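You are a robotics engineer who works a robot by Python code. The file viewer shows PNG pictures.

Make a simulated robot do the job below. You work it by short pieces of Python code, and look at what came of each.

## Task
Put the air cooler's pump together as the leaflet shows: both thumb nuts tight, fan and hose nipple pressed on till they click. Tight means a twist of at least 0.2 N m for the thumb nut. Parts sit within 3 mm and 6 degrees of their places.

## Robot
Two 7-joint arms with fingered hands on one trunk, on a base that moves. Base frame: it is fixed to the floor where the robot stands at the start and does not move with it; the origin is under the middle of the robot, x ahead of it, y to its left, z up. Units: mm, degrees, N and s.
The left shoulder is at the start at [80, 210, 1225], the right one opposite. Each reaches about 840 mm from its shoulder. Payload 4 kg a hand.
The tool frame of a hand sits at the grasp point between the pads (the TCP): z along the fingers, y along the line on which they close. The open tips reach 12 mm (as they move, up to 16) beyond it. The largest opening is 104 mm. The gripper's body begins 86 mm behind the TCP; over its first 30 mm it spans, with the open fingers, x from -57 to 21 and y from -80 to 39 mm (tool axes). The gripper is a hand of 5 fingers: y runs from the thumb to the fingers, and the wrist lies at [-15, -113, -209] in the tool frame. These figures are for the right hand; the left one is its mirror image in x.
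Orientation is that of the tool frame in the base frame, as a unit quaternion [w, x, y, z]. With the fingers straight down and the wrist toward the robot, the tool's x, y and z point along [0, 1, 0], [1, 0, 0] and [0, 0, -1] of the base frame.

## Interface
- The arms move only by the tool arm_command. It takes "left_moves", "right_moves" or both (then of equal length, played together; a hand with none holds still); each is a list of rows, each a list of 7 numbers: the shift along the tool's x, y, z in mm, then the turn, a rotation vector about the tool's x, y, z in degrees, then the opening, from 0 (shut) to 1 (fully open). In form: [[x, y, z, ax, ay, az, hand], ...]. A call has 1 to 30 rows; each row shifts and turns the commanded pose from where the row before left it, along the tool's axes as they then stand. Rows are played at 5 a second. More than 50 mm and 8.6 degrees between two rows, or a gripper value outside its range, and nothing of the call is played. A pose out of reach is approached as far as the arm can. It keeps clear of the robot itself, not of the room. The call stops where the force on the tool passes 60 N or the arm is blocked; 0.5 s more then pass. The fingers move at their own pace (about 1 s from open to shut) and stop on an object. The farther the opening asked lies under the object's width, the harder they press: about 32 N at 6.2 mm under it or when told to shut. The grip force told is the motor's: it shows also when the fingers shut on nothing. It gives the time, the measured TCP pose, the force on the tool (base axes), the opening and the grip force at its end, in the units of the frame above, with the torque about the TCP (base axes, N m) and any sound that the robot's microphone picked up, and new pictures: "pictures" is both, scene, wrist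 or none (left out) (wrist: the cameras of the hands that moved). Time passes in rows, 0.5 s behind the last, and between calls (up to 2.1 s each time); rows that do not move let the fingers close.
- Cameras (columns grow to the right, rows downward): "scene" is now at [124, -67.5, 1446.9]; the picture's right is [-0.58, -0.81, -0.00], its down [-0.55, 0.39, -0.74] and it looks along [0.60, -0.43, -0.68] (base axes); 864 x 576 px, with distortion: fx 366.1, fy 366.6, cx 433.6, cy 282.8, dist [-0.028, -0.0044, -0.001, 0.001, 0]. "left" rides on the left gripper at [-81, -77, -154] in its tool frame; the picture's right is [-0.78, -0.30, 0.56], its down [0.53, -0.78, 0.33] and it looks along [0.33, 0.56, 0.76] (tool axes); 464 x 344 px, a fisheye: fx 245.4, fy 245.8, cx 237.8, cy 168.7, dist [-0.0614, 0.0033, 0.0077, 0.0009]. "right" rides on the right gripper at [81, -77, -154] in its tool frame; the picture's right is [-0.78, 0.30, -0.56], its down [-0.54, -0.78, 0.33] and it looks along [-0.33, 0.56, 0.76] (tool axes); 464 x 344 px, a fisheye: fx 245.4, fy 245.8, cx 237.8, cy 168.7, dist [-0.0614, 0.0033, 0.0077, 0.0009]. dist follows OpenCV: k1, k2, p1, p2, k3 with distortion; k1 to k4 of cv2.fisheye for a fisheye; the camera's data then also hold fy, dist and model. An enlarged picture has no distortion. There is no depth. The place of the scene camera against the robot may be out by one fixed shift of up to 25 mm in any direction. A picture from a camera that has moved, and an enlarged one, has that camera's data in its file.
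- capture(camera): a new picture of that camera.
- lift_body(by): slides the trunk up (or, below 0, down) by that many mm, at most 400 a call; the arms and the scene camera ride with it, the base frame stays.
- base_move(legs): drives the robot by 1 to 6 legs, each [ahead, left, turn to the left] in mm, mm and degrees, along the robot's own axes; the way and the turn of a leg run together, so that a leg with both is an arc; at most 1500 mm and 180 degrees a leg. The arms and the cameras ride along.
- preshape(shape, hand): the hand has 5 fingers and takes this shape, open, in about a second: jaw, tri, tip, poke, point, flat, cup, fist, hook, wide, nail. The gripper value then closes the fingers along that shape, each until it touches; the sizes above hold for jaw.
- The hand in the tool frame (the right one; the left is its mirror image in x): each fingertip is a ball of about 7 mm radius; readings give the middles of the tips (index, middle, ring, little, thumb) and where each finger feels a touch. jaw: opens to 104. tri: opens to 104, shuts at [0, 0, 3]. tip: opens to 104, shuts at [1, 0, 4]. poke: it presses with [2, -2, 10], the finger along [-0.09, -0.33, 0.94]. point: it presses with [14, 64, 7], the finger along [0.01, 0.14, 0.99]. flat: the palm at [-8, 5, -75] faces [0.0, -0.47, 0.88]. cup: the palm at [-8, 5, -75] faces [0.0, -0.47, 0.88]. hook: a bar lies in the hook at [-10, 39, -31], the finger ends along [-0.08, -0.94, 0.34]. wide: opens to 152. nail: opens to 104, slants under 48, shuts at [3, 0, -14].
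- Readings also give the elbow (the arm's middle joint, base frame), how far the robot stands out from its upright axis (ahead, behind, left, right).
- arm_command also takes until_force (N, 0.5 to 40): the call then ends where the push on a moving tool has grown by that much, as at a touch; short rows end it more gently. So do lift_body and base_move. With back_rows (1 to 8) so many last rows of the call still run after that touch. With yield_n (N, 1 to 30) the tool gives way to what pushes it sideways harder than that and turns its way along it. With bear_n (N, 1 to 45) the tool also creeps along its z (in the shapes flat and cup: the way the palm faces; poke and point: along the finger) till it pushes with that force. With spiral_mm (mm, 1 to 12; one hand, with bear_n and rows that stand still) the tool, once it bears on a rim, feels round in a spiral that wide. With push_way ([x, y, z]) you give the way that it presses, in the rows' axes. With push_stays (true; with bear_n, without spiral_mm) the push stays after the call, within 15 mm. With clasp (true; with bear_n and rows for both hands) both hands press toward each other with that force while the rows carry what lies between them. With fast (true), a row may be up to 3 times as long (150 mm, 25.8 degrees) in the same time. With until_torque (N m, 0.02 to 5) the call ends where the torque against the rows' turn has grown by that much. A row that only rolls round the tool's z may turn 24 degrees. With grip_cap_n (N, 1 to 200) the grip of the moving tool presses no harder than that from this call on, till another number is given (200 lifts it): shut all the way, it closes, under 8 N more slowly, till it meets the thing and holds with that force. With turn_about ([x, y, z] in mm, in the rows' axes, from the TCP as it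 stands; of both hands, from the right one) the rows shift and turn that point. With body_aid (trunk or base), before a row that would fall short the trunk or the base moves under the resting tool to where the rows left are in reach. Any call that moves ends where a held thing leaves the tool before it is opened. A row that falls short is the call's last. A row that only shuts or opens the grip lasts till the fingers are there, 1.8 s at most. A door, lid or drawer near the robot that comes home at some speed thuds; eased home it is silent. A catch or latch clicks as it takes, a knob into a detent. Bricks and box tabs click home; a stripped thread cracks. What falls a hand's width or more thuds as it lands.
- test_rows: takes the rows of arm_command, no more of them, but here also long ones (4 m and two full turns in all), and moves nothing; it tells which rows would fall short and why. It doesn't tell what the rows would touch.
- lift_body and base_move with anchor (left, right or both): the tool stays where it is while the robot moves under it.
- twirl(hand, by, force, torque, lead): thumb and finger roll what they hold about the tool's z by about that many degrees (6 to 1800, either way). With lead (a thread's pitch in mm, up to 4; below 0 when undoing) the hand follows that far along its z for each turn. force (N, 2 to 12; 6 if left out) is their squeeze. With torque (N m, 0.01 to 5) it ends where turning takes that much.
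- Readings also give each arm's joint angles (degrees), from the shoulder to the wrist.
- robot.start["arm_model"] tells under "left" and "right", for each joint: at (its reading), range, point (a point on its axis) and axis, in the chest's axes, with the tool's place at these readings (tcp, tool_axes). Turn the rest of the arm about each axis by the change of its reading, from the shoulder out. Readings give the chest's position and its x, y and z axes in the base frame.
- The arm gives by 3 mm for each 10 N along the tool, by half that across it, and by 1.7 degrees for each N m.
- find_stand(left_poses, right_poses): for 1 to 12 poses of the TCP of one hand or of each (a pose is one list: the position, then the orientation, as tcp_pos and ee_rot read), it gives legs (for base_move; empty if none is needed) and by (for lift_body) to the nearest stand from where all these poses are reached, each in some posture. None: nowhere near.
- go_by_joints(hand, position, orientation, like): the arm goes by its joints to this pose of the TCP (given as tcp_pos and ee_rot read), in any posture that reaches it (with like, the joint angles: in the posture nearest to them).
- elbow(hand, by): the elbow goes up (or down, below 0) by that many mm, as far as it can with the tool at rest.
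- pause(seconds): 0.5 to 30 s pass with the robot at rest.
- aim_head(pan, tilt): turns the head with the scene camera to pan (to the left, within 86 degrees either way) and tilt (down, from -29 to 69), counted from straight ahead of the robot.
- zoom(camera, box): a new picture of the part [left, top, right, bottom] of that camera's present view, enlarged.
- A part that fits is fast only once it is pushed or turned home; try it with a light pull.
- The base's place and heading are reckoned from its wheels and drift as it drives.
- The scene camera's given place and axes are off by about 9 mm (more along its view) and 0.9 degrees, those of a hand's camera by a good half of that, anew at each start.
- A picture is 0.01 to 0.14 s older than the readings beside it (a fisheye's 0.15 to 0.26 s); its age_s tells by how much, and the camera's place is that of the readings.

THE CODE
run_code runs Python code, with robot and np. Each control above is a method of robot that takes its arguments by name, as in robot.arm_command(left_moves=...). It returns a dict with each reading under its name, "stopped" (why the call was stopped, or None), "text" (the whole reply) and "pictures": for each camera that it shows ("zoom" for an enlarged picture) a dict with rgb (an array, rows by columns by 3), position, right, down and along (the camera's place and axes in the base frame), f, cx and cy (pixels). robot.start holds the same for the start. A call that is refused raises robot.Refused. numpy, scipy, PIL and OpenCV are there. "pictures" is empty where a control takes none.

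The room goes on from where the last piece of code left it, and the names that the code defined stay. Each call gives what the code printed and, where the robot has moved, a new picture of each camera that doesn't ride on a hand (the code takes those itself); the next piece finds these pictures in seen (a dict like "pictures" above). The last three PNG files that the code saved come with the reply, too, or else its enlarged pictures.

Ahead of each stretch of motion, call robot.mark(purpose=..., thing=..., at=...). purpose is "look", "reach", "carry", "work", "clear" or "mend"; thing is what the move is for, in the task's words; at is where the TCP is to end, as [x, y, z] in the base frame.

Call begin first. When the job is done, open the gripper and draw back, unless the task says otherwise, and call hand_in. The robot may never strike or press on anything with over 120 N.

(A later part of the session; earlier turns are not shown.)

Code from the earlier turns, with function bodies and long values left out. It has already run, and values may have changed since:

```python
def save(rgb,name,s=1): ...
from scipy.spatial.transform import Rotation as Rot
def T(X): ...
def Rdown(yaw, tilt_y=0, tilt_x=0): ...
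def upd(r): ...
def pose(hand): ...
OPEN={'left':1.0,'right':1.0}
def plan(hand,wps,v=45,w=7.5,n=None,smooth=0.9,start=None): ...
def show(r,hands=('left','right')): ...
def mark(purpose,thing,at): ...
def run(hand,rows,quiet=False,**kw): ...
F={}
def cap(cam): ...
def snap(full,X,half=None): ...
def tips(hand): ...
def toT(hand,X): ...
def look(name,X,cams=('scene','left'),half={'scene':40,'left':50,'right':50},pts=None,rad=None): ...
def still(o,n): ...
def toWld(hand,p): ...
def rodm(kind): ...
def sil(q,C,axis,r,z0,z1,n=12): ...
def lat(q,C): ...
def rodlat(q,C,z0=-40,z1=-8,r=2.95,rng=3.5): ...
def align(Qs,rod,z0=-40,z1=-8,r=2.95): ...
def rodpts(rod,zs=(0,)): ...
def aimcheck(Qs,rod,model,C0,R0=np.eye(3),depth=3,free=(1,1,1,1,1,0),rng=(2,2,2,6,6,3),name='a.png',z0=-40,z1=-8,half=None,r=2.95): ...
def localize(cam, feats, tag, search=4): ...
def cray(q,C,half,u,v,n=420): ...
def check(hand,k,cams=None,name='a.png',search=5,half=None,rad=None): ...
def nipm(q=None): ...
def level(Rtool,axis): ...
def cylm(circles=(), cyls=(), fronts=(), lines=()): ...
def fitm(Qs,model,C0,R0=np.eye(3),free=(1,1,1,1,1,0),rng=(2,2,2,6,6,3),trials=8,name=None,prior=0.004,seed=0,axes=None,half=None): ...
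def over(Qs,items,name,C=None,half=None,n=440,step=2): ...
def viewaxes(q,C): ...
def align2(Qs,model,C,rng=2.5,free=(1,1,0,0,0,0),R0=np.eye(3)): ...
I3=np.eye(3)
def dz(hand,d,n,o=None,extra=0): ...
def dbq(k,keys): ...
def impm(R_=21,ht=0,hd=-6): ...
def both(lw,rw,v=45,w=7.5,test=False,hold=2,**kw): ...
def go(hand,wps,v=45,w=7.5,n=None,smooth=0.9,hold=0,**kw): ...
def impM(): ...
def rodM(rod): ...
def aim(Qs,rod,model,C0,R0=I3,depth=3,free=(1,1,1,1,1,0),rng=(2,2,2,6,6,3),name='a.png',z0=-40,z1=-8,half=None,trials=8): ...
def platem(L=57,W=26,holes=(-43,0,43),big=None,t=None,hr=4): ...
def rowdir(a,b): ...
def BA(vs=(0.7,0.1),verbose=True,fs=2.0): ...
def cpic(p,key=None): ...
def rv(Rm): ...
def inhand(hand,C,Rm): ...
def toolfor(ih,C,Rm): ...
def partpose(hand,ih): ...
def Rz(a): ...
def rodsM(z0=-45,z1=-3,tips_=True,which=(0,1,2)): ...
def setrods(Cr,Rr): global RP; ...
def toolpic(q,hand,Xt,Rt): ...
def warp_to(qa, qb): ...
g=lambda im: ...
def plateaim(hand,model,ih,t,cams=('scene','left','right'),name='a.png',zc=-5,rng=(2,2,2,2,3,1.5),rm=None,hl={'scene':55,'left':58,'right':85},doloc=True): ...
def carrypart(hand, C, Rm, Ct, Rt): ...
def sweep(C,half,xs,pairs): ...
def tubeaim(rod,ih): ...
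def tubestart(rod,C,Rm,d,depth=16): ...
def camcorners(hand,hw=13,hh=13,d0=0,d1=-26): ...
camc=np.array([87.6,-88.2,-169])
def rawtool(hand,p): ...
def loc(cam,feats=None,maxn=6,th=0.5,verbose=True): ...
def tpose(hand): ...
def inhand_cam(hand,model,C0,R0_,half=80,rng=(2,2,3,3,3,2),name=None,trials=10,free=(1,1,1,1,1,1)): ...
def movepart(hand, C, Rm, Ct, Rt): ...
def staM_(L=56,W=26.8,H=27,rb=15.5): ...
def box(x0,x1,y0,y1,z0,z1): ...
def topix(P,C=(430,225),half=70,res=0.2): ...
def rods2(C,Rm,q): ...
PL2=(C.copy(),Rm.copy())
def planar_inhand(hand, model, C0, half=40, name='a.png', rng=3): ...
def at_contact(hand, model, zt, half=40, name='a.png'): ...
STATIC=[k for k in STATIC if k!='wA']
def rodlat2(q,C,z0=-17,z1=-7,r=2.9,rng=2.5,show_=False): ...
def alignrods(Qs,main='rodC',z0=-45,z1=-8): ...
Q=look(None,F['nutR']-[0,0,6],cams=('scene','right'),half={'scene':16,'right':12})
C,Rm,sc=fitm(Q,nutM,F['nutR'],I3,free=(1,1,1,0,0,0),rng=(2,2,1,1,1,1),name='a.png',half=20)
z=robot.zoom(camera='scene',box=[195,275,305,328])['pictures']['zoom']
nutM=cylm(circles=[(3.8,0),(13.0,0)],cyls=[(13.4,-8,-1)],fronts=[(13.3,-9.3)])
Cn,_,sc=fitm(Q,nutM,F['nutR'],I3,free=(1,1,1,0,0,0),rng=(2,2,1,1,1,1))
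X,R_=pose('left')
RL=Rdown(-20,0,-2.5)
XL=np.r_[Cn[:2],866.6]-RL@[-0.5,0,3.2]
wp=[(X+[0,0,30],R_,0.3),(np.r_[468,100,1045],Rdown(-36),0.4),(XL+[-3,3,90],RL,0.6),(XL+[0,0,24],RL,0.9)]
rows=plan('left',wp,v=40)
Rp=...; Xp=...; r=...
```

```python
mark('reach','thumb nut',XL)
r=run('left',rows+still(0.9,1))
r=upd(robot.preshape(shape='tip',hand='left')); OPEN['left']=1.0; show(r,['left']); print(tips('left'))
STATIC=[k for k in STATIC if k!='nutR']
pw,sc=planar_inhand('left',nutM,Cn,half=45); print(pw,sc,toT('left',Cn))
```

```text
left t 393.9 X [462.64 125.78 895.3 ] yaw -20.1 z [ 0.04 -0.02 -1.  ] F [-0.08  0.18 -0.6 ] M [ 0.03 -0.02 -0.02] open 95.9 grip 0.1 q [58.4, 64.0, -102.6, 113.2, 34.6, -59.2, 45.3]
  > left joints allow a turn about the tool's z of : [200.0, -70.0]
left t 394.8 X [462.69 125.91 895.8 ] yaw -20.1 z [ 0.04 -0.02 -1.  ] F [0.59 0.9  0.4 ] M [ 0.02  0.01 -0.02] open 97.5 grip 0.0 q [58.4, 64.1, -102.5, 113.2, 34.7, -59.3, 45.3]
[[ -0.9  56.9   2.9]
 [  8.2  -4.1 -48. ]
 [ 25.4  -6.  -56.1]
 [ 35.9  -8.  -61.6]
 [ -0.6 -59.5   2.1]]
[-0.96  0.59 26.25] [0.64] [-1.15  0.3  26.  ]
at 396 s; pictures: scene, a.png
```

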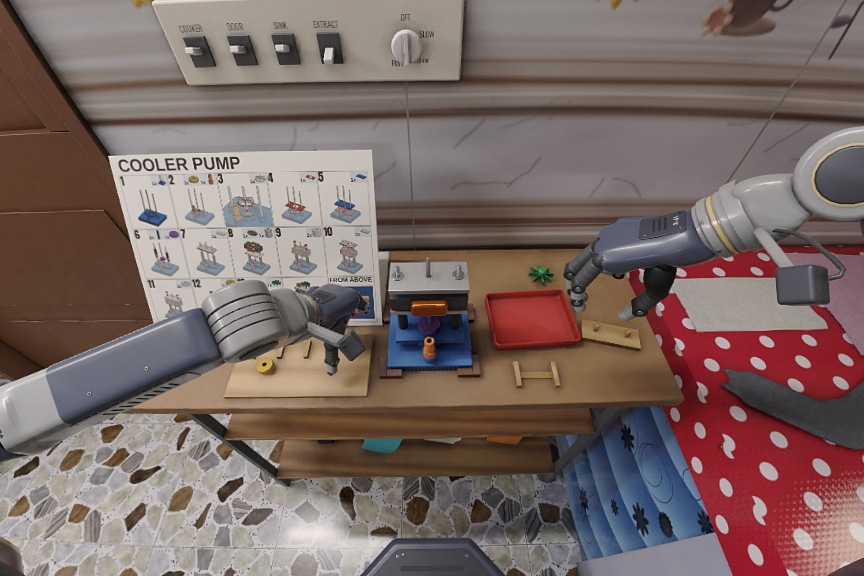

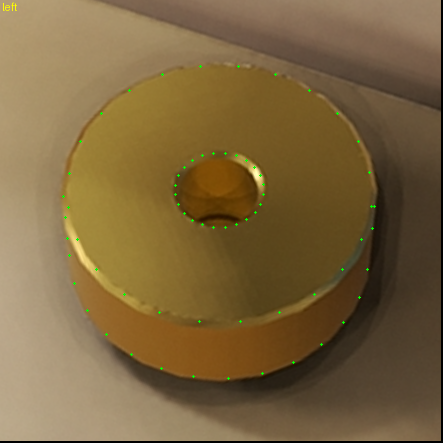

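```python
o=0.38
r=run('left',[[-0.2,0.3,4,0,0,0,0.75],[-0.2,0.3,6,0,0,0,0.5],[-0.2,0.2,7,0,0,0,o],[0,0,6,0,0,0,o],[0,0,3.4,0,0,0,o]]); print(tips('left'))
pw,sc=planar_inhand('left',nutM,Cn,half=45); print(pw,sc,toT('left',Cn))
assert abs(pw[0]+0.4)<1.3 and -2<pw[2]<1.2,'check'
r=run('left',still(0,2),grip_cap_n=12); print(tips('left'))
assert r['left_gripper_force']>5 and r['left_opening']>15
mark('carry','thumb nut',F['rodR']+[0,0,10])
r=run('left',dz('left',4,1)+dz('left',14,2)+still(0,2)); print(tips('left'))
ih,sc,q2=inhand_cam('left',nutM,toWld('left',[-0.4,-0.3,0]),I3,half=48,rng=(2,2,2,6,6,1),free=(1,1,1,1,1,0),name='a.png'); print(ih[0],ih[1][:,2],pose('left')[1]@ih[1][:,2],sc)
```

```text
left t 399.7 X [464.09 123.14 869.2 ] yaw -20.1 z [ 0.04 -0.02 -1.  ] F [ 0.75 -0.23  0.4 ] M [ 0.03 -0.01  0.01] open 37.5 grip 0.1 q [58.7, 60.8, -105.5, 110.0, 30.8, -56.3, 45.0]
  > left joints allow a turn about the tool's z of : [30.0, -130.0]
[[ -0.9  21.5   3.2]
 [  8.7  -4.2 -47.3]
 [ 25.4  -6.  -56.1]
 [ 36.6  -9.6 -62. ]
 [ -1.8 -23.3   1.6]]
[-0.27 -1.28 -0.44] [0.71] [ 0.85 -0.86 -0.68]
left t 401.0 X [464.23 123.31 868.9 ] yaw -20.1 z [ 0.04 -0.02 -1.  ] F [-0.51 -0.33  0.2 ] M [ 0.01 -0.01  0.03] open 20.8 grip 12.0 q [58.7, 60.8, -105.5, 110.0, 30.7, -56.3, 45.0]
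  > left_mean force : [0.11, -0.18, 0.69]
  > left_touch : [[-0.9, 11.6, 4.0], None, None, None, [-0.7, -15.9, 3.6]]
  > right_mean force : [0.22, 0.03, 0.11]
  > left joints allow a turn about the tool's z of : [30.0, -130.0]
[[ -1.7  14.9   3.8]
 [  8.8  -3.1 -51.2]
 [ 25.7  -7.2 -58.7]
 [ 36.   -8.1 -66.2]
 [ -0.1 -19.4   3.2]]
left t 402.1 X [463.25 122.56 887.6 ] yaw -20.1 z [ 0.04 -0.02 -1.  ] F [ 0.01 -0.54 -0.5 ] M [0.   0.   0.01] open 19.9 grip 12.0 q [58.0, 63.3, -103.7, 112.0, 33.3, -58.2, 45.8]
  > left_mean force : [-0.25, -0.2, -0.08]
  > left_touch : [[-1.2, 11.3, 4.7], None, None, None, [-1.2, -14.4, 2.8]]
  > right_mean force : [0.23, 0.03, 0.13]
  > left joints allow a turn about the tool's z of : [200.0, -70.0]
[[ -1.7  14.9   3.8]
 [  8.9  -3.5 -57.3]
 [ 25.5  -5.2 -65.3]
 [ 36.5  -5.4 -70.1]
 [ -0.1 -19.4   3.2]]
[-1.81 -3.32 -3.29] [ 0.02  0.04 -1.  ] [0.01 0.02 1.  ] [0.62]
at 402 s; pictures: scene, a.png
```

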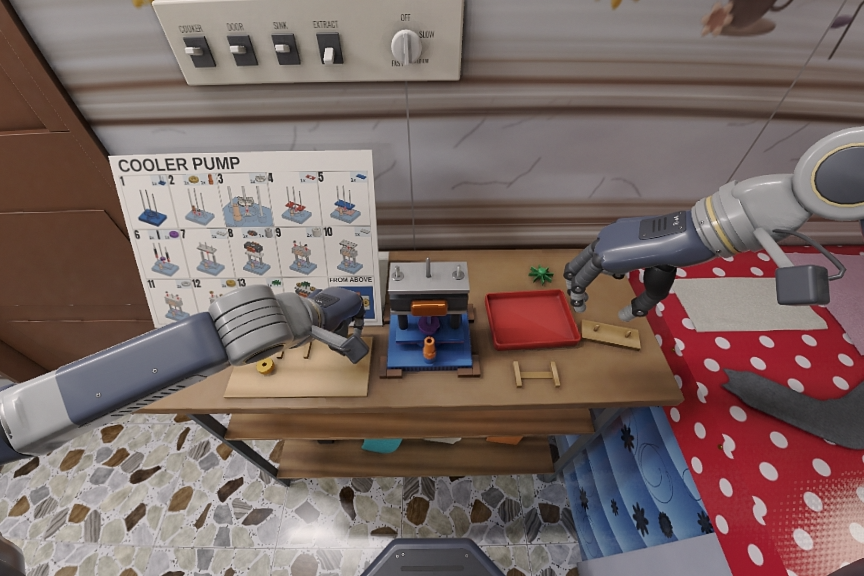

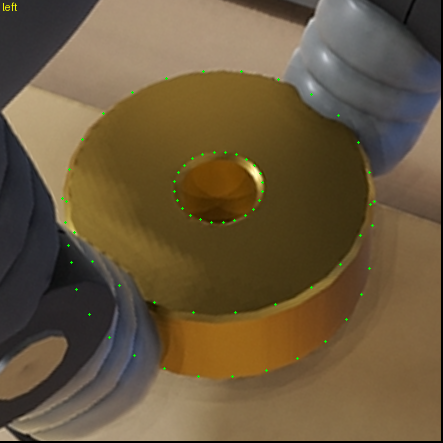

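```python
ihW=np.array([-0.9,-1.9,-0.8])
X,R_=pose('left')
Rh=Rdown(-25,0,-2.5); Xh=F['rodR']+[0,0,5.5+13.6]-Rh@ihW; print(Xh)
wp=[(X+[-5,-8,120],R_,0),(np.r_[462,65,1084],Rh,0),(np.r_[Xh[:2]+[-2,5],1088],Rh,0),(Xh,Rh,0)]
rows=plan('left',wp,v=38)
Xp,Rp=X.copy(),R_.copy()
for r in rows:
    Xp=Xp+Rp@r[:3]; Rp=Rp@Rot.from_rotvec(np.radians(r[3:6])).as_matrix(); print(Xp,'index',Xp+Rp@[-1,15,13])
r=run('left',rows+still(0,6))
F['nutR0']=F['nutR']
C0=toWld('left',ihW)
Q=look(None,C0-[0,0,16],cams=('scene','left','right'),half={'scene':28,'left':55,'right':32})
nutM2=cylm(circles=[(3.8,0),(13.0,0)],cyls=[(13.4,-8,-1)],fronts=[(13.3,-9.3)])
C,Rm,d,d2=aim({k:Q[k] for k in('scene','right')},'rodR',nutM2,C0,depth=13.6,rng=(3,3,3,5,5,1),z0=-17,z1=-10,half=30,trials=14)
```

```text
[ 486.46  -47.42 1061.93]
[462.49 121.36 905.67] index [476.73 115.05 893.32]
[460.99 118.95 941.8 ] index [475.22 112.64 929.45]
[459.5  116.41 977.89] index [473.74 110.1  965.54]
[ 458.85  109.11 1012.4 ] index [ 473.04  102.72 1000.05]
[ 460.01   91.31 1043.4 ] index [ 473.99   84.44 1031.06]
[ 461.89   70.59 1071.89] index [ 475.64   63.26 1059.56]
[ 467.02   41.19 1084.39] index [ 480.7    33.71 1072.06]
[ 474.33    6.   1086.19] index [ 488.01   -1.47 1073.85]
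[ 481.47  -27.78 1085.36] index [ 495.15  -35.26 1073.03]
[ 485.26  -43.51 1072.4 ] index [ 498.93  -50.99 1060.07]
[ 486.46  -47.42 1061.93] index [ 500.13  -54.89 1049.6 ]
left t 405.6 X [ 487.98  -47.81 1061.3 ] yaw -24.9 z [ 0.04 -0.02 -1.  ] F [-0.03 -0.45 -0.7 ] M [ 0.01  0.01 -0.01] open 18.8 grip 12.4 q [17.5, 87.7, -79.0, 99.8, 56.7, -79.2, 57.0]
  > left_mean force : [0.11, -0.23, -0.64]
  > left_touch : [[-0.4, 11.3, 3.4], None, None, None, [-1.9, -14.9, 3.2]]
  > right_mean force : [-0.07, -0.02, 0.22]
  > left joints allow a turn about the tool's z of : [140.0, -130.0]
  rod in scene 0.1 0.41;  rod in right 0.35 0.69;
   scene shift [-0.    0.01] lat 0.29 [0.39];   right shift [ 0.02 -0.01] lat 1.79 [0.63];
mouth - tip [ 1.91 -0.5   4.9 ] by laterals [ 1.94 -0.5 ] axis [-0.01  0.03  1.  ] [0.39, 0.63]
at 406 s; pictures: scene, a.png
```

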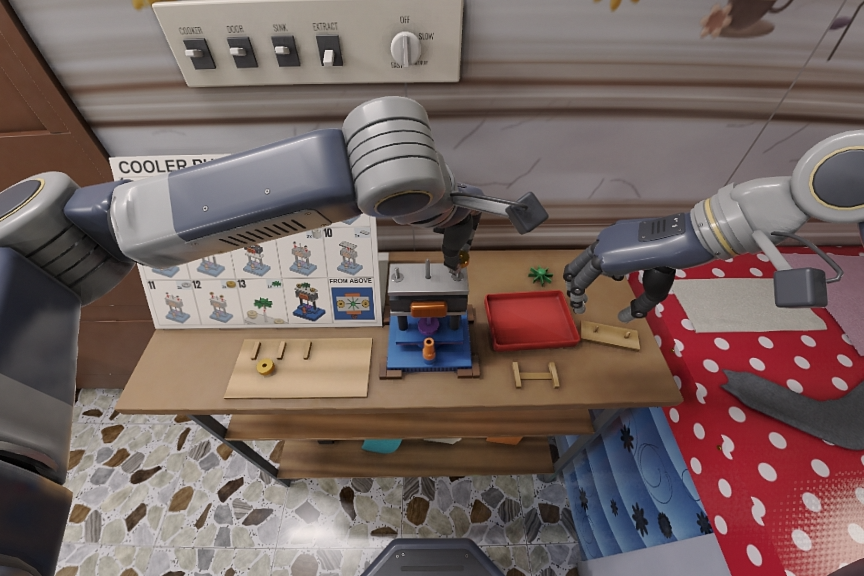

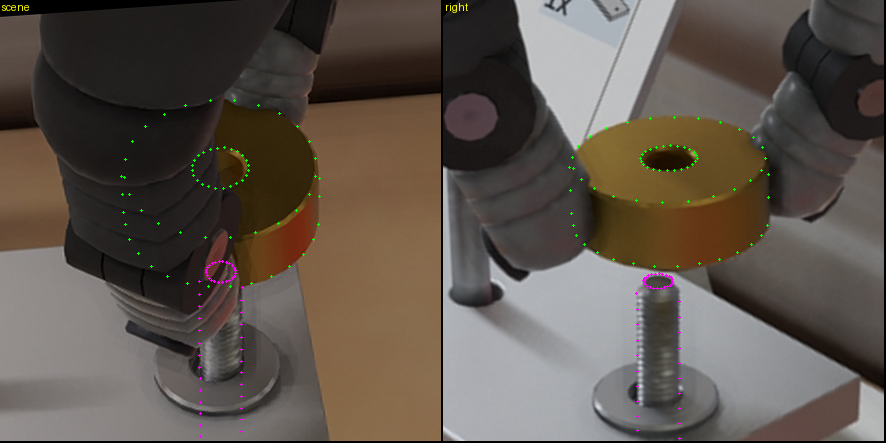

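```python
X,R_=pose('left'); Rn=level(R_,Rm[:,2]*[0.7,0.7,1]); D=Rn@R_.T; mouth=X+R_@(ihW+[0,0,13.6])
X1=mouth+[-1.9,0.5,-2.6]+D@(X-mouth)
go('left',[(X1,Rn,0)],n=2,hold=3)
Q=look(None,F['rodR']+[0,0,0],cams=('scene','right'),half={'scene':28,'left':55,'right':32})
C,Rm,d,d2=aim(Q,'rodR',nutM2,F['rodR']+[0,0,16],depth=13.6,rng=(2,2,2,4,4,1),z0=-17,z1=-10,half=30,trials=14)
```

```text
left t 406.9 X [ 485.62  -48.38 1058.3 ] yaw -24.9 z [ 0.03  0.01 -1.  ] F [ 0.54  0.01 -0.2 ] M [-0.03  0.01  0.02] open 18.9 grip 11.9 q [16.8, 88.0, -79.5, 99.6, 56.7, -80.1, 57.0]
  > left_mean force : [-0.08, -0.36, -0.64]
  > left_touch : [[-2.1, 11.5, 3.7], None, None, None, [-1.1, -14.2, 3.1]]
  > right_mean force : [0.46, -0.08, -0.13]
  > left joints allow a turn about the tool's z of : [140.0, -130.0]
  rod in scene 0.0 0.42;  rod in right 0.25 0.75;
   scene shift [ 0.02 -0.11] lat -0.53 [0.35];   right shift [-0.08  0.06] lat -0.02 [0.63];
mouth - tip [0.52 0.5  1.77] by laterals [0.4  0.49] axis [-0.01  0.    1.  ] [0.34, 0.63]
at 407 s; pictures: scene, a.png
```

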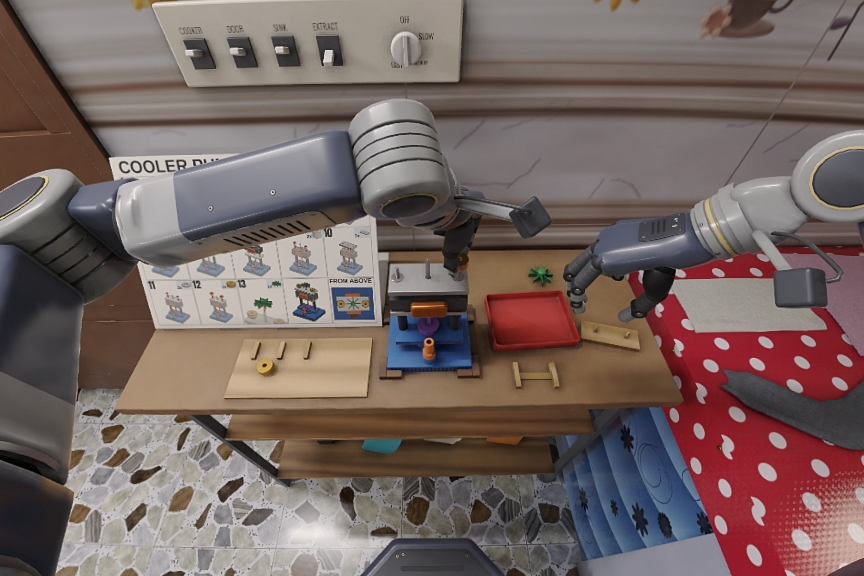

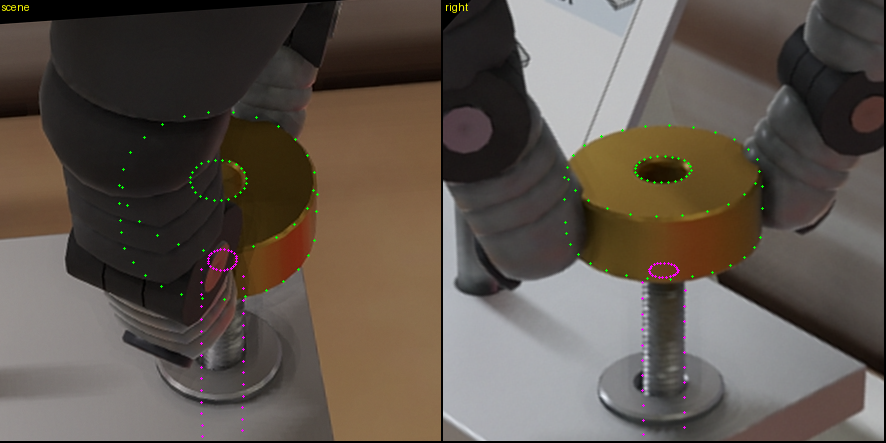

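```python
r=run('left',dz('left',[-0.35,-0.4,-1.5],1)+dz('left',-8,4)+dz('left',-11,4)+still(0,1),until_force=2.5)
Q=look(None,F['rodR']+[0,0,-3],cams=('scene','right'),half={'scene':28,'left':55,'right':32})
C,Rm,d,d2=aim(Q,'rodR',nutM2,toWld('left',ihW),depth=13.6,rng=(2,2,3,5,5,1),z0=-18,z1=-13,half=30,trials=14)
```

```text
left t 409.4 X [ 485.38  -48.59 1041.9 ] yaw -24.9 z [ 0.03  0.01 -1.  ] F [-0.58  0.08 -0.7 ] M [-0.03 -0.04  0.05] open 18.6 grip 11.8 q [16.8, 85.9, -81.2, 100.1, 54.3, -79.1, 57.8]
STOPPED: stopped in row 10 (left hand): the force on the tool changed by as much as was asked; the commanded pose now lies on the row's line, as far along as the tool got
  > left_touch : [[-0.3, 11.8, 3.9], None, None, None, [-1.3, -12.9, 3.0]]
  > left joints allow a turn about the tool's z of : [150.0, -140.0]
  > stopped in row 10 (left hand) : the force on the tool changed by as much as was asked; the commanded pose now lies on the row's line, as far along as the tool got
  rod in scene -1.0 0.06;  rod in right 0.8 0.51;
   scene shift [-0.11 -0.2 ] lat 0.90 [0.32];   right shift [-0.15  0.11] lat -0.85 [0.62];
mouth - tip [ -1.67  -0.84 -12.75] by laterals [-1.76 -0.72] axis [ 0.01 -0.02  1.  ] [0.29, 0.62]
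at 409 s; pictures: scene, a.png
```

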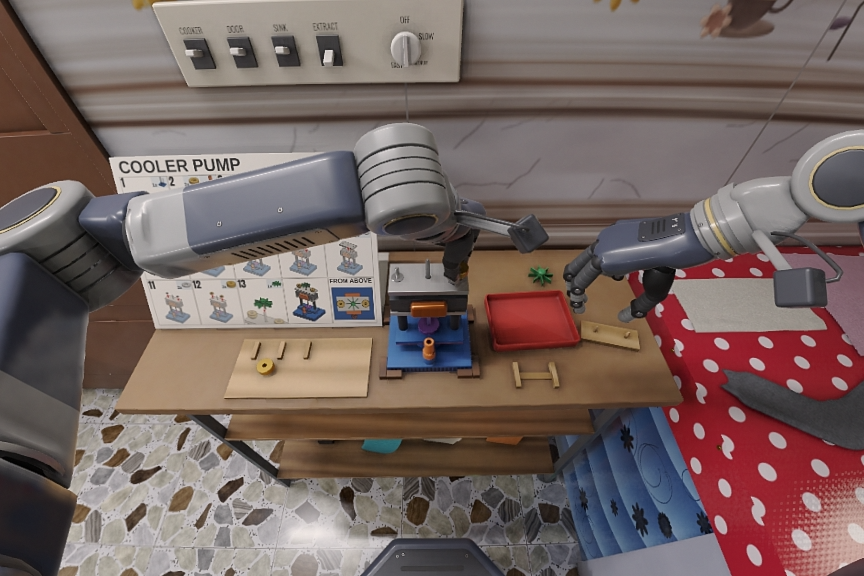

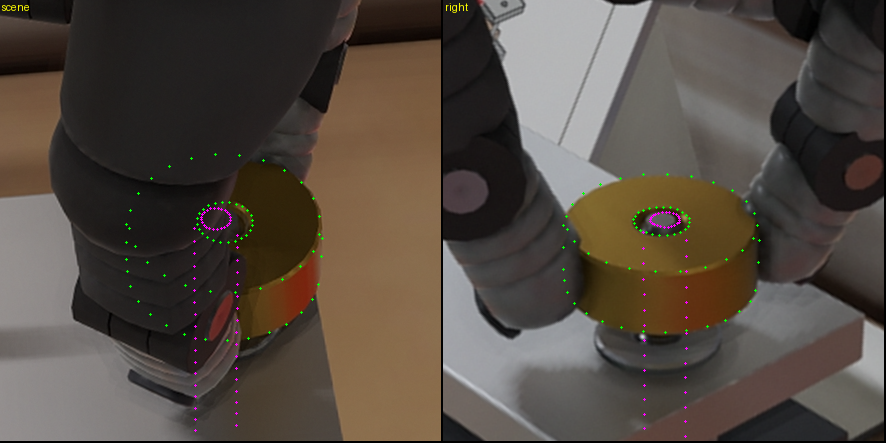

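```python
def nutz(rod,z0,name='a.png',cams=('scene','right')):
    Q=look(None,np.r_[F[rod][:2],1036],cams=cams,half={'scene':28,'left':55,'right':30})
    out={}
    for c,q in Q.items():
        # shift each view on the top plate's edges, then fit the nut's height on the rod's axis
        A=viewaxes(q,F[rod]); Ci,_,s0=fitm({c:q},plEnd(rod),PL2[0],PL2[1],free=(1,1,0,0,0,0),rng=(2,2,1,1,1,1),trials=5,axes=A)
        q2=dict(q); q2['position']=q['position']-(Ci-PL2[0]); out[c]=q2; print(c,((Ci-PL2[0])@A)[:2],s0,end='; ')
    C,Rm,sc=fitm(out,nutM2,np.r_[F[rod][:2],z0],I3,free=(1,1,1,1,1,0),rng=(0.6,0.6,3.5,2,2,1),trials=14)
    over(out,[(nutM2,C,Rm),(plEnd(rod),*PL2)],name,C=np.r_[F[rod][:2],1032],half=34,n=520); print('\nnut',C,Rm[:,2].round(3),sc); return C
def plEnd(rod):
    s=-1 if rod=='rodR' else 1
    return cylm(lines=[((-26.8,s*56,0),(26.8,s*56,0)),((-26.8,s*56,0),(-26.8,s*25,0)),((26.8,s*56,0),(26.8,s*35,0)),((-26.8,s*56,-8),(-26.8,s*25,-8))])
C=nutz('rodR',1043.5,'a.png')
mark('work','thumb nut',pose('left')[0]-[0,0,5])
r=upd(robot.twirl(hand='left',by=360,force=6,torque=0.28,lead=1.0)); print(r['text'])
C=nutz('rodR',1042,'b.png')
```

```text
scene [ 0.16 -0.27] [0.57]; right [0.44 0.02] [0.64]; 
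nut [ 484.08  -47.35 1043.19] [0.01 0.   1.  ] [0.3, 0.66]
time: 431.8
left_tcp_pos: [619.9, -463.9, 1040.7]
left_ee_rot: [0.009, 0.933, 0.359, 0.014]
left_contact_force: [0.3, 0.5, -0.1]
left_moment: [-0.04, 0.02, -0.01]
left_opening: 28.4
left_gripper_force: 0.0
left_shape: tip
left_fingertips: [[-1.3, 21.9, 4.1], [7.8, -3.2, -51.5], [25.3, -5.7, -58.3], [37.4, -7.1, -64.7], [1.4, -22.8, 3.2]]
left_joint angles: [16.8, 85.8, -81.3, 100.1, 54.1, -79.0, 57.8]
left_elbow: [643.8, -83.8, 1196.3]
right_tcp_pos: [477.9, -589.5, 1054.3]
right_ee_rot: [0.001, 0.4, 0.917, -0.001]
right_contact_force: [-0.2, -0.5, 0.3]
right_moment: [0.02, 0.0, 0.04]
right_opening: 36.3
right_gripper_force: 0.1
right_shape: tri
right_fingertips: [[8.1, 25.1, 3.7], [-6.7, 24.6, 5.0], [-25.0, -7.5, -55.1], [-36.2, -8.8, -62.3], [0.6, -27.8, 2.3]]
right_joint angles: [74.4, 83.0, -75.5, 110.0, 107.0, -74.2, -31.4]
right_elbow: [123.2, -753.2, 1183.0]
trunk travel left (down, up): [-599.0, 241.0]
robot x, y, heading: [192.0, -234.1, -22.9]
stands out: [532.0, 270.0, 376.0, 572.0]
chest position: [191.5, -237.2, 1223.1]
chest axes: [[0.9212, -0.389, -0.0025], [0.389, 0.9212, 0.0009], [0.0019, -0.0018, 1.0]]
head pan, tilt: [-0.1, 49.9]
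fingers rolled: 358.0
strokes: 11
scene [ 0.13 -0.35] [0.53]; right [ 0.07 -0.3 ] [0.67]; 
nut [ 484.45  -47.4  1041.18] [ 0. -0.  1.] [0.37, 0.65]
at 432 s; pictures: scene, a.png, b.png
```

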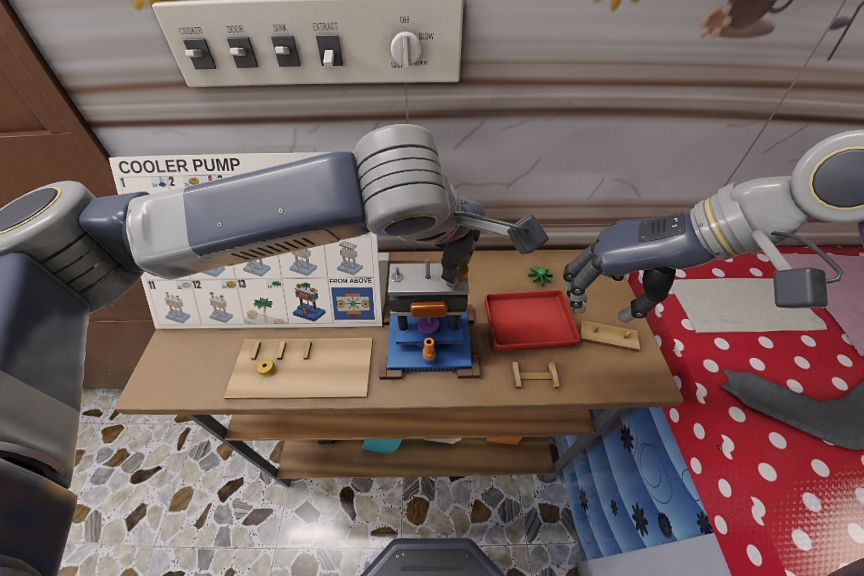

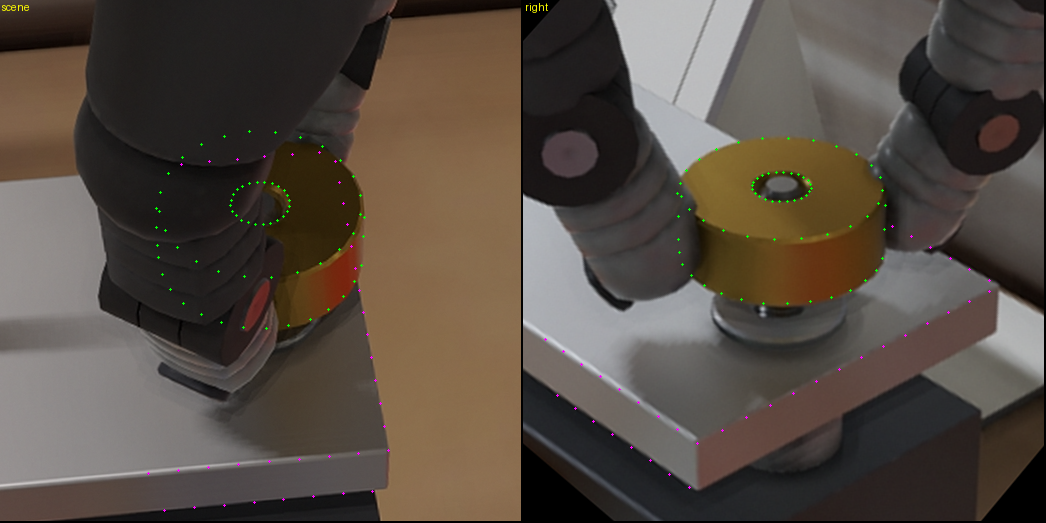

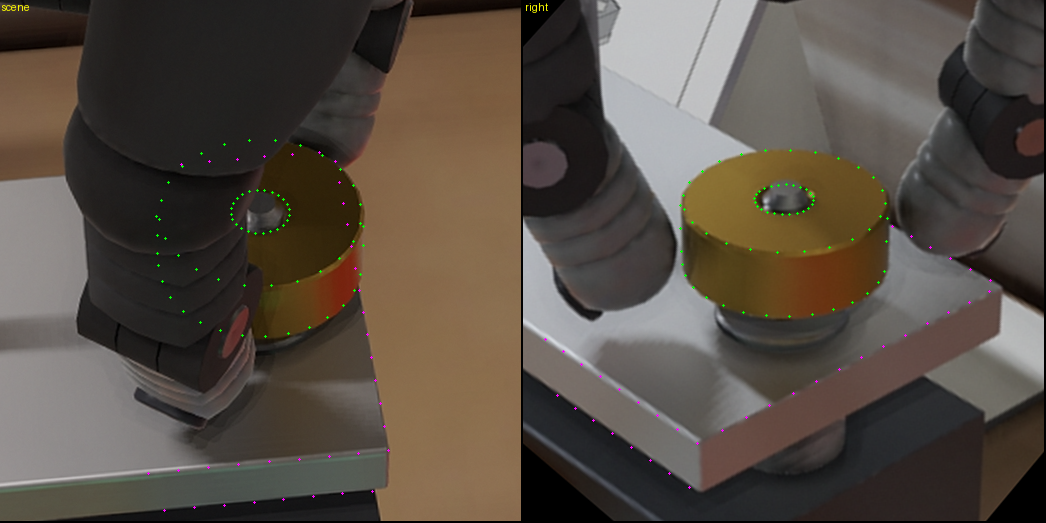

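```python
r=upd(robot.twirl(hand='left',by=720,force=6,torque=0.28,lead=2.0)); OPEN['left']=r['left_opening']/104; show(r,['left']); print(tips('left'))
C=nutz('rodR',1039,'b.png')
```

```text
left t 475.8 X [ 486.68  -48.58 1036.3 ] yaw -24.9 z [ 0.03  0.01 -1.  ] F [ 0.12 -0.28  0.1 ] M [0.01 0.03 0.03] open 31.5 grip 0.0 q [16.9, 85.2, -81.7, 100.1, 53.5, -78.6, 58.0]
  > left_mean force : [0.04, 0.26, 0.22]
  > right_mean force : [-0.22, -0.2, 0.08]
  > fingers rolled : 719.0
  > strokes : 21
[[  0.1  23.1   4.2]
 [  7.8  -3.2 -51.5]
 [ 25.   -6.8 -59.2]
 [ 37.4  -7.1 -64.7]
 [  0.  -23.    2.4]]
scene [ 0.14 -0.85] [0.58]; right [ 0.48 -0.48] [0.6]; 
nut [ 484.03  -47.43 1038.32] [ 0.01 -0.02  1.  ] [0.33, 0.61]
at 476 s; pictures: scene, b.png
```

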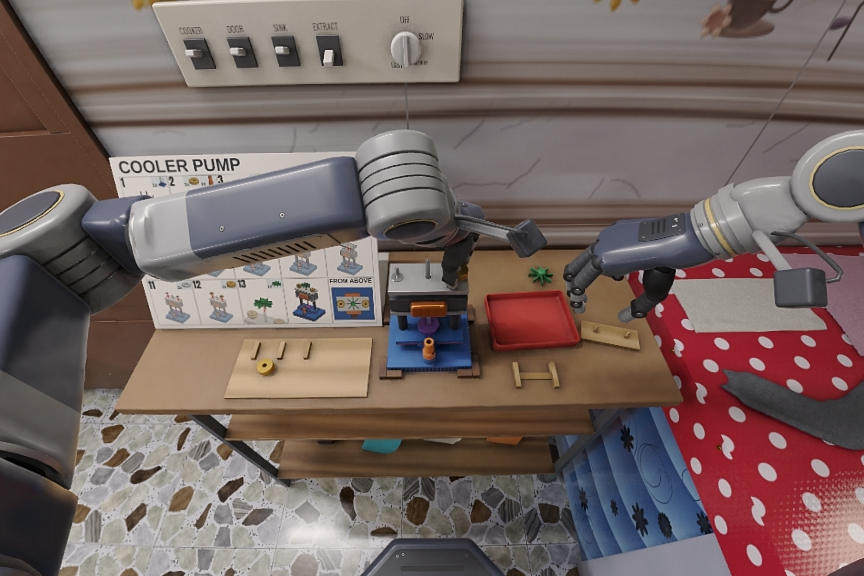

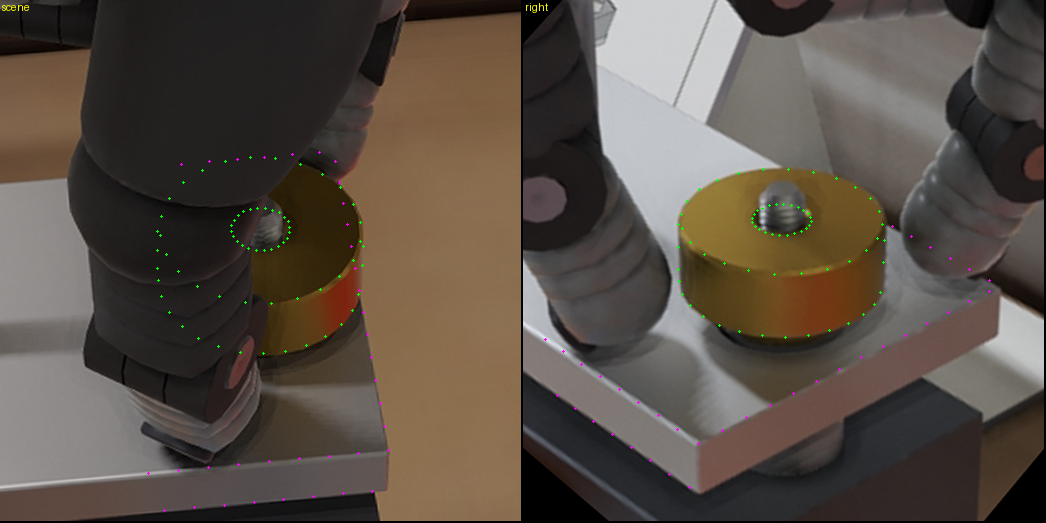

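```python
print(r['text'][-400:])
Q=look('a.png',np.r_[F['rodR'][:2],1028],cams=('scene','left','right'),half={'scene':16,'left':32,'right':16})
pw=at_contact('left',cylm(circles=[(3.8,0),(13.0,0)]),-2.0,half=48,name='b.png'); print(pw)
```

```text
83.0, -75.5, 110.0, 107.0, -74.2, -31.4]
right_elbow: [123.2, -753.2, 1183.0]
trunk travel left (down, up): [-599.0, 241.0]
robot x, y, heading: [192.0, -234.1, -22.9]
stands out: [532.0, 270.0, 377.0, 572.0]
chest position: [191.5, -237.2, 1223.1]
chest axes: [[0.9212, -0.389, -0.0025], [0.389, 0.9212, 0.0009], [0.0019, -0.0018, 1.0]]
head pan, tilt: [-0.1, 49.9]
fingers rolled: 719.0
strokes: 21
(array([-0.45, -1.31, -1.97]), [0.64])
at 476 s; pictures: a.png, b.png
```

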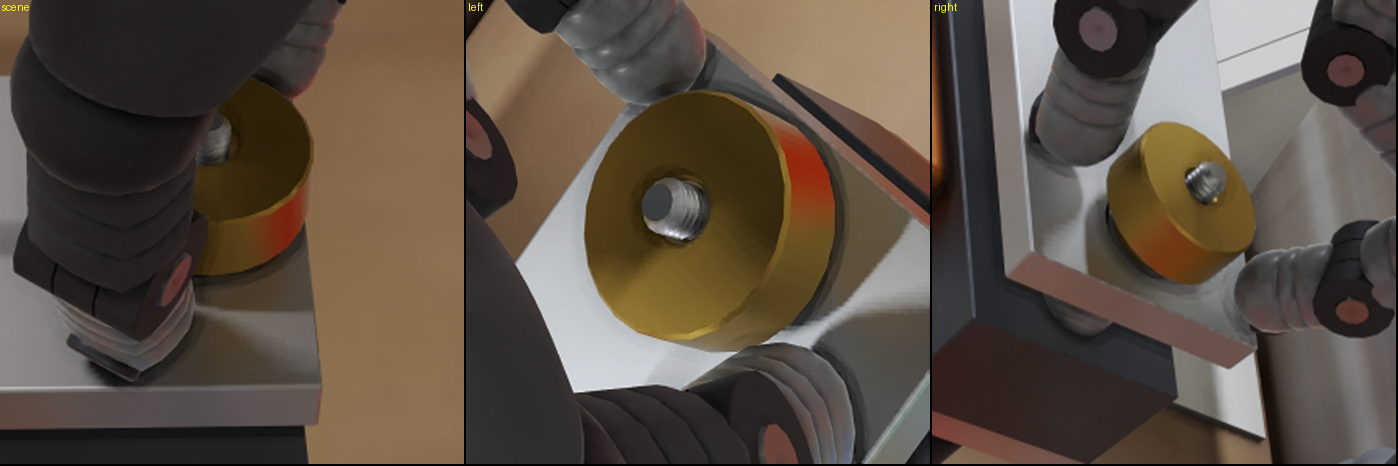

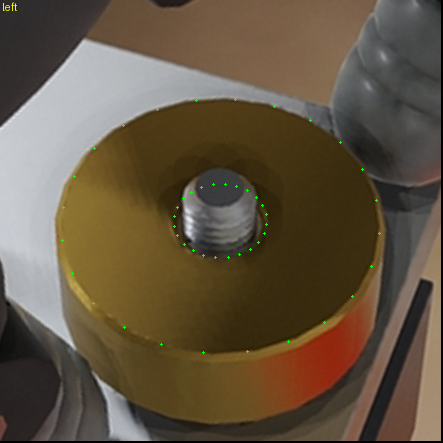

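```python
def turnrows(hand,ang,step,o,piv,dzs=0.0):
    # turn about the vertical through the tool point piv (degrees, to the left)
    X,R_=pose(hand); P=X+R_@np.array(piv,float); n=int(np.ceil(abs(ang)/step)); rows=[]; Xp,Rp=X,R_
    for i in range(1,n+1):
        D=Rz(ang*i/n); Xn=P+D@(X-P)+[0,0,dzs*i/n]; Rn=D@R_
        rows.append([float(a) for a in np.r_[Rp.T@(Xn-Xp),np.degrees(Rot.from_matrix(Rp.T@Rn).as_rotvec()),o]]); Xp,Rp=Xn,Rn
    return rows
piv=[-0.45,-1.3,2]
mark('work','thumb nut',pose('left')[0]+[0,0,1.3])
r=run('left',turnrows('left',30,7.6,0.34,piv,1.3),grip_cap_n=200)
r=run('left',still(0,2),grip_cap_n=20); print(tips('left'))
r=run('left',turnrows('left',-60,4,0,piv,-0.25),until_torque=0.27)
C=nutz('rodR',1038.3,'b.png')
```

```text
left t 477.0 X [ 484.27  -48.52 1039.1 ] yaw 5.2 z [ 0.03  0.02 -1.  ] F [ 0.39 -0.16 -0.3 ] M [ 0.01 -0.02  0.04] open 35.0 grip 0.0 q [5.5, 87.3, -82.5, 95.0, 48.6, -99.3, 87.9]
  > left joints allow a turn about the tool's z of : [180.0, -110.0]
left t 478.3 X [ 483.05  -46.43 1037.3 ] yaw 5.0 z [ 0.03  0.02 -1.  ] F [-0.83  0.41  0.2 ] M [ 0.02 -0.01  0.02] open 23.3 grip 10.0 q [5.6, 87.3, -82.6, 95.0, 48.7, -99.3, 87.7]
  > left_mean force : [-0.44, 0.18, 0.32]
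  > left_touch : [[-0.6, 12.5, 2.8], None, None, None, [-0.6, -14.8, 2.8]]
  > right_mean force : [-0.06, -0.09, 0.36]
  > left joints allow a turn about the tool's z of : [180.0, -110.0]
[[  0.4  17.5   3. ]
 [  9.4  -2.4 -51.8]
 [ 25.   -8.  -59.1]
 [ 36.2  -7.2 -65.9]
 [  1.  -18.5   3.5]]
left t 482.1 X [ 483.42  -49.86 1038.3 ] yaw -54.5 z [ 0.03 -0.01 -1.  ] F [0.16 1.92 0.  ] M [0.03 0.02 0.15] open 20.3 grip 19.4 q [23.5, 82.3, -79.0, 95.9, 71.3, -64.6, 17.6]
  > left_touch : [[0.3, 13.3, 2.5], None, None, None, [-1.4, -13.0, 2.1]]
  > left joints allow a turn about the tool's z of : [120.0, -180.0]
scene [ 0.69 -0.72] [0.64]; right [ 1.56 -0.26] [0.64]; 
nut [ 483.96  -47.29 1038.55] [0. 0. 1.] [0.51, 0.54]
at 482 s; pictures: scene, b.png
```

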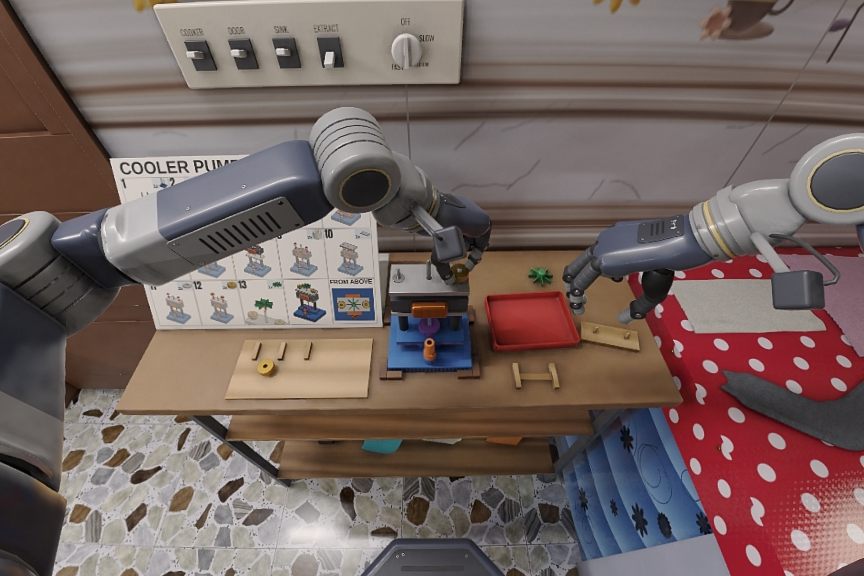

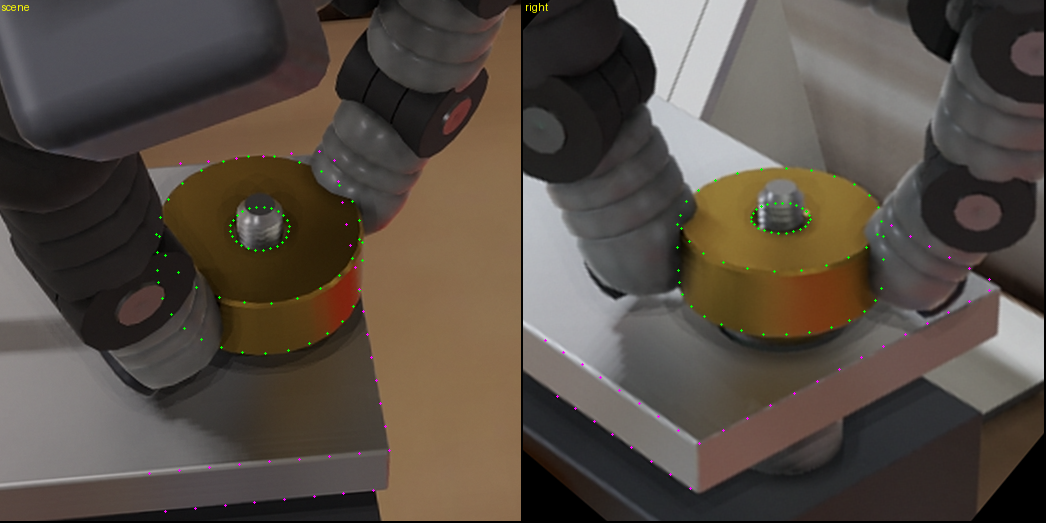

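```python
r=run('left',[[0,0,0,0,0,0,0.34]],grip_cap_n=200,quiet=True)
r=run('left',turnrows('left',55,14,0.34,piv,-0.8))
r=run('left',still(0,2)); print(tips('left'))
r=run('left',turnrows('left',-54,3,0,piv,-0.2),until_torque=0.27); print(tips('left'))
C=nutz('rodR',1038.3,'b.png')
```

```text
left t 484.9 X [ 483.35  -47.39 1037.2 ] yaw 0.3 z [ 0.03  0.01 -1.  ] F [0.05 0.13 0.4 ] M [ 0.02 -0.    0.01] open 37.1 grip 0.0 q [7.7, 87.8, -83.5, 96.7, 49.3, -95.2, 84.6]
  > left joints allow a turn about the tool's z of : [170.0, -120.0]
left t 486.6 X [ 483.59  -47.18 1037.6 ] yaw 0.1 z [ 0.03  0.01 -1.  ] F [-0.67  0.8  -0.1 ] M [-0.01 -0.    0.03] open 18.8 grip 32.3 q [7.6, 87.8, -83.4, 96.6, 49.4, -95.2, 84.4]
  > left_mean force : [0.61, -0.09, 0.1]
  > left_touch : [[-0.8, 13.1, 3.8], None, None, None, [-1.4, -13.0, 3.1]]
  > right_mean force : [-0.06, 0.07, 0.09]
  > left joints allow a turn about the tool's z of : [170.0, -120.0]
[[  0.   17.2   4.1]
 [  7.1  -4.4 -54.9]
 [ 23.   -7.  -62.7]
 [ 36.   -7.2 -67.6]
 [ -0.3 -18.6   2. ]]
left t 493.6 X [ 481.72  -50.47 1036.4 ] yaw -53.8 z [ 0.02 -0.02 -1.  ] F [-6.01  0.6   0.7 ] M [0.01 0.03 0.31] open 19.3 grip 32.2 q [23.3, 82.4, -79.2, 96.0, 71.2, -64.6, 18.8]
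  > left_touch : [[-1.4, 13.7, 4.1], None, None, None, [0.8, -13.0, 1.7]]
  > left joints allow a turn about the tool's z of : [120.0, -180.0]
[[ -1.3  17.4   3.8]
 [  7.7  -3.4 -58.3]
 [ 24.3  -4.2 -65.9]
 [ 37.4  -5.8 -70.2]
 [ -1.3 -16.9   2.1]]
scene [ 0.73 -1.12] [0.65]; right [2.36 0.44] [0.57]; 
nut [ 483.8   -47.16 1038.5 ] [ 0.01 -0.    1.  ] [0.45, 0.5]
at 494 s; pictures: scene, b.png
```

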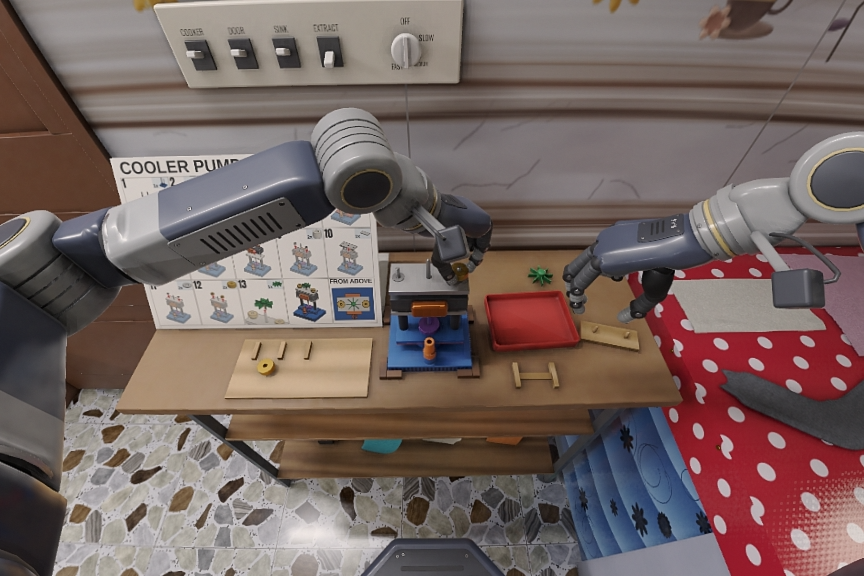

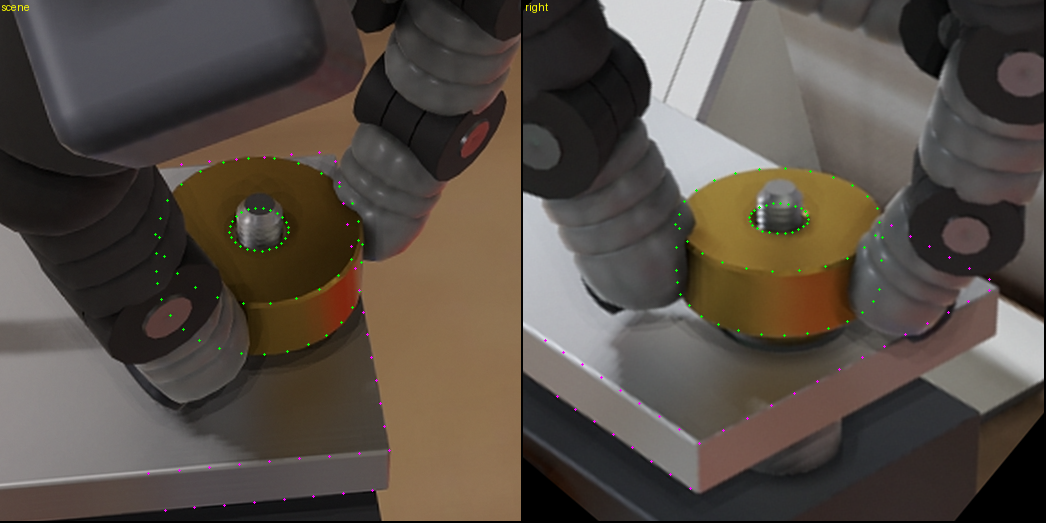

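```python
print('shaft tip in tool',toT('left',F['rodC']),'rod',toT('left',F['rodR']))
Q=look('a.png',F['rodC']+[0,-10,-8],cams=('scene','left','right'),half={'scene':30,'left':70,'right':34})
f=cap('scene'); z=snap(f,[480,-4,890],50); save(z['rgb'],'b.png')
```

```text
shaft tip in tool [ 29.04 -35.35 -23.94] rod [ 3.94 -0.72 -7.15]
at 494 s; pictures: a.png, b.png
```

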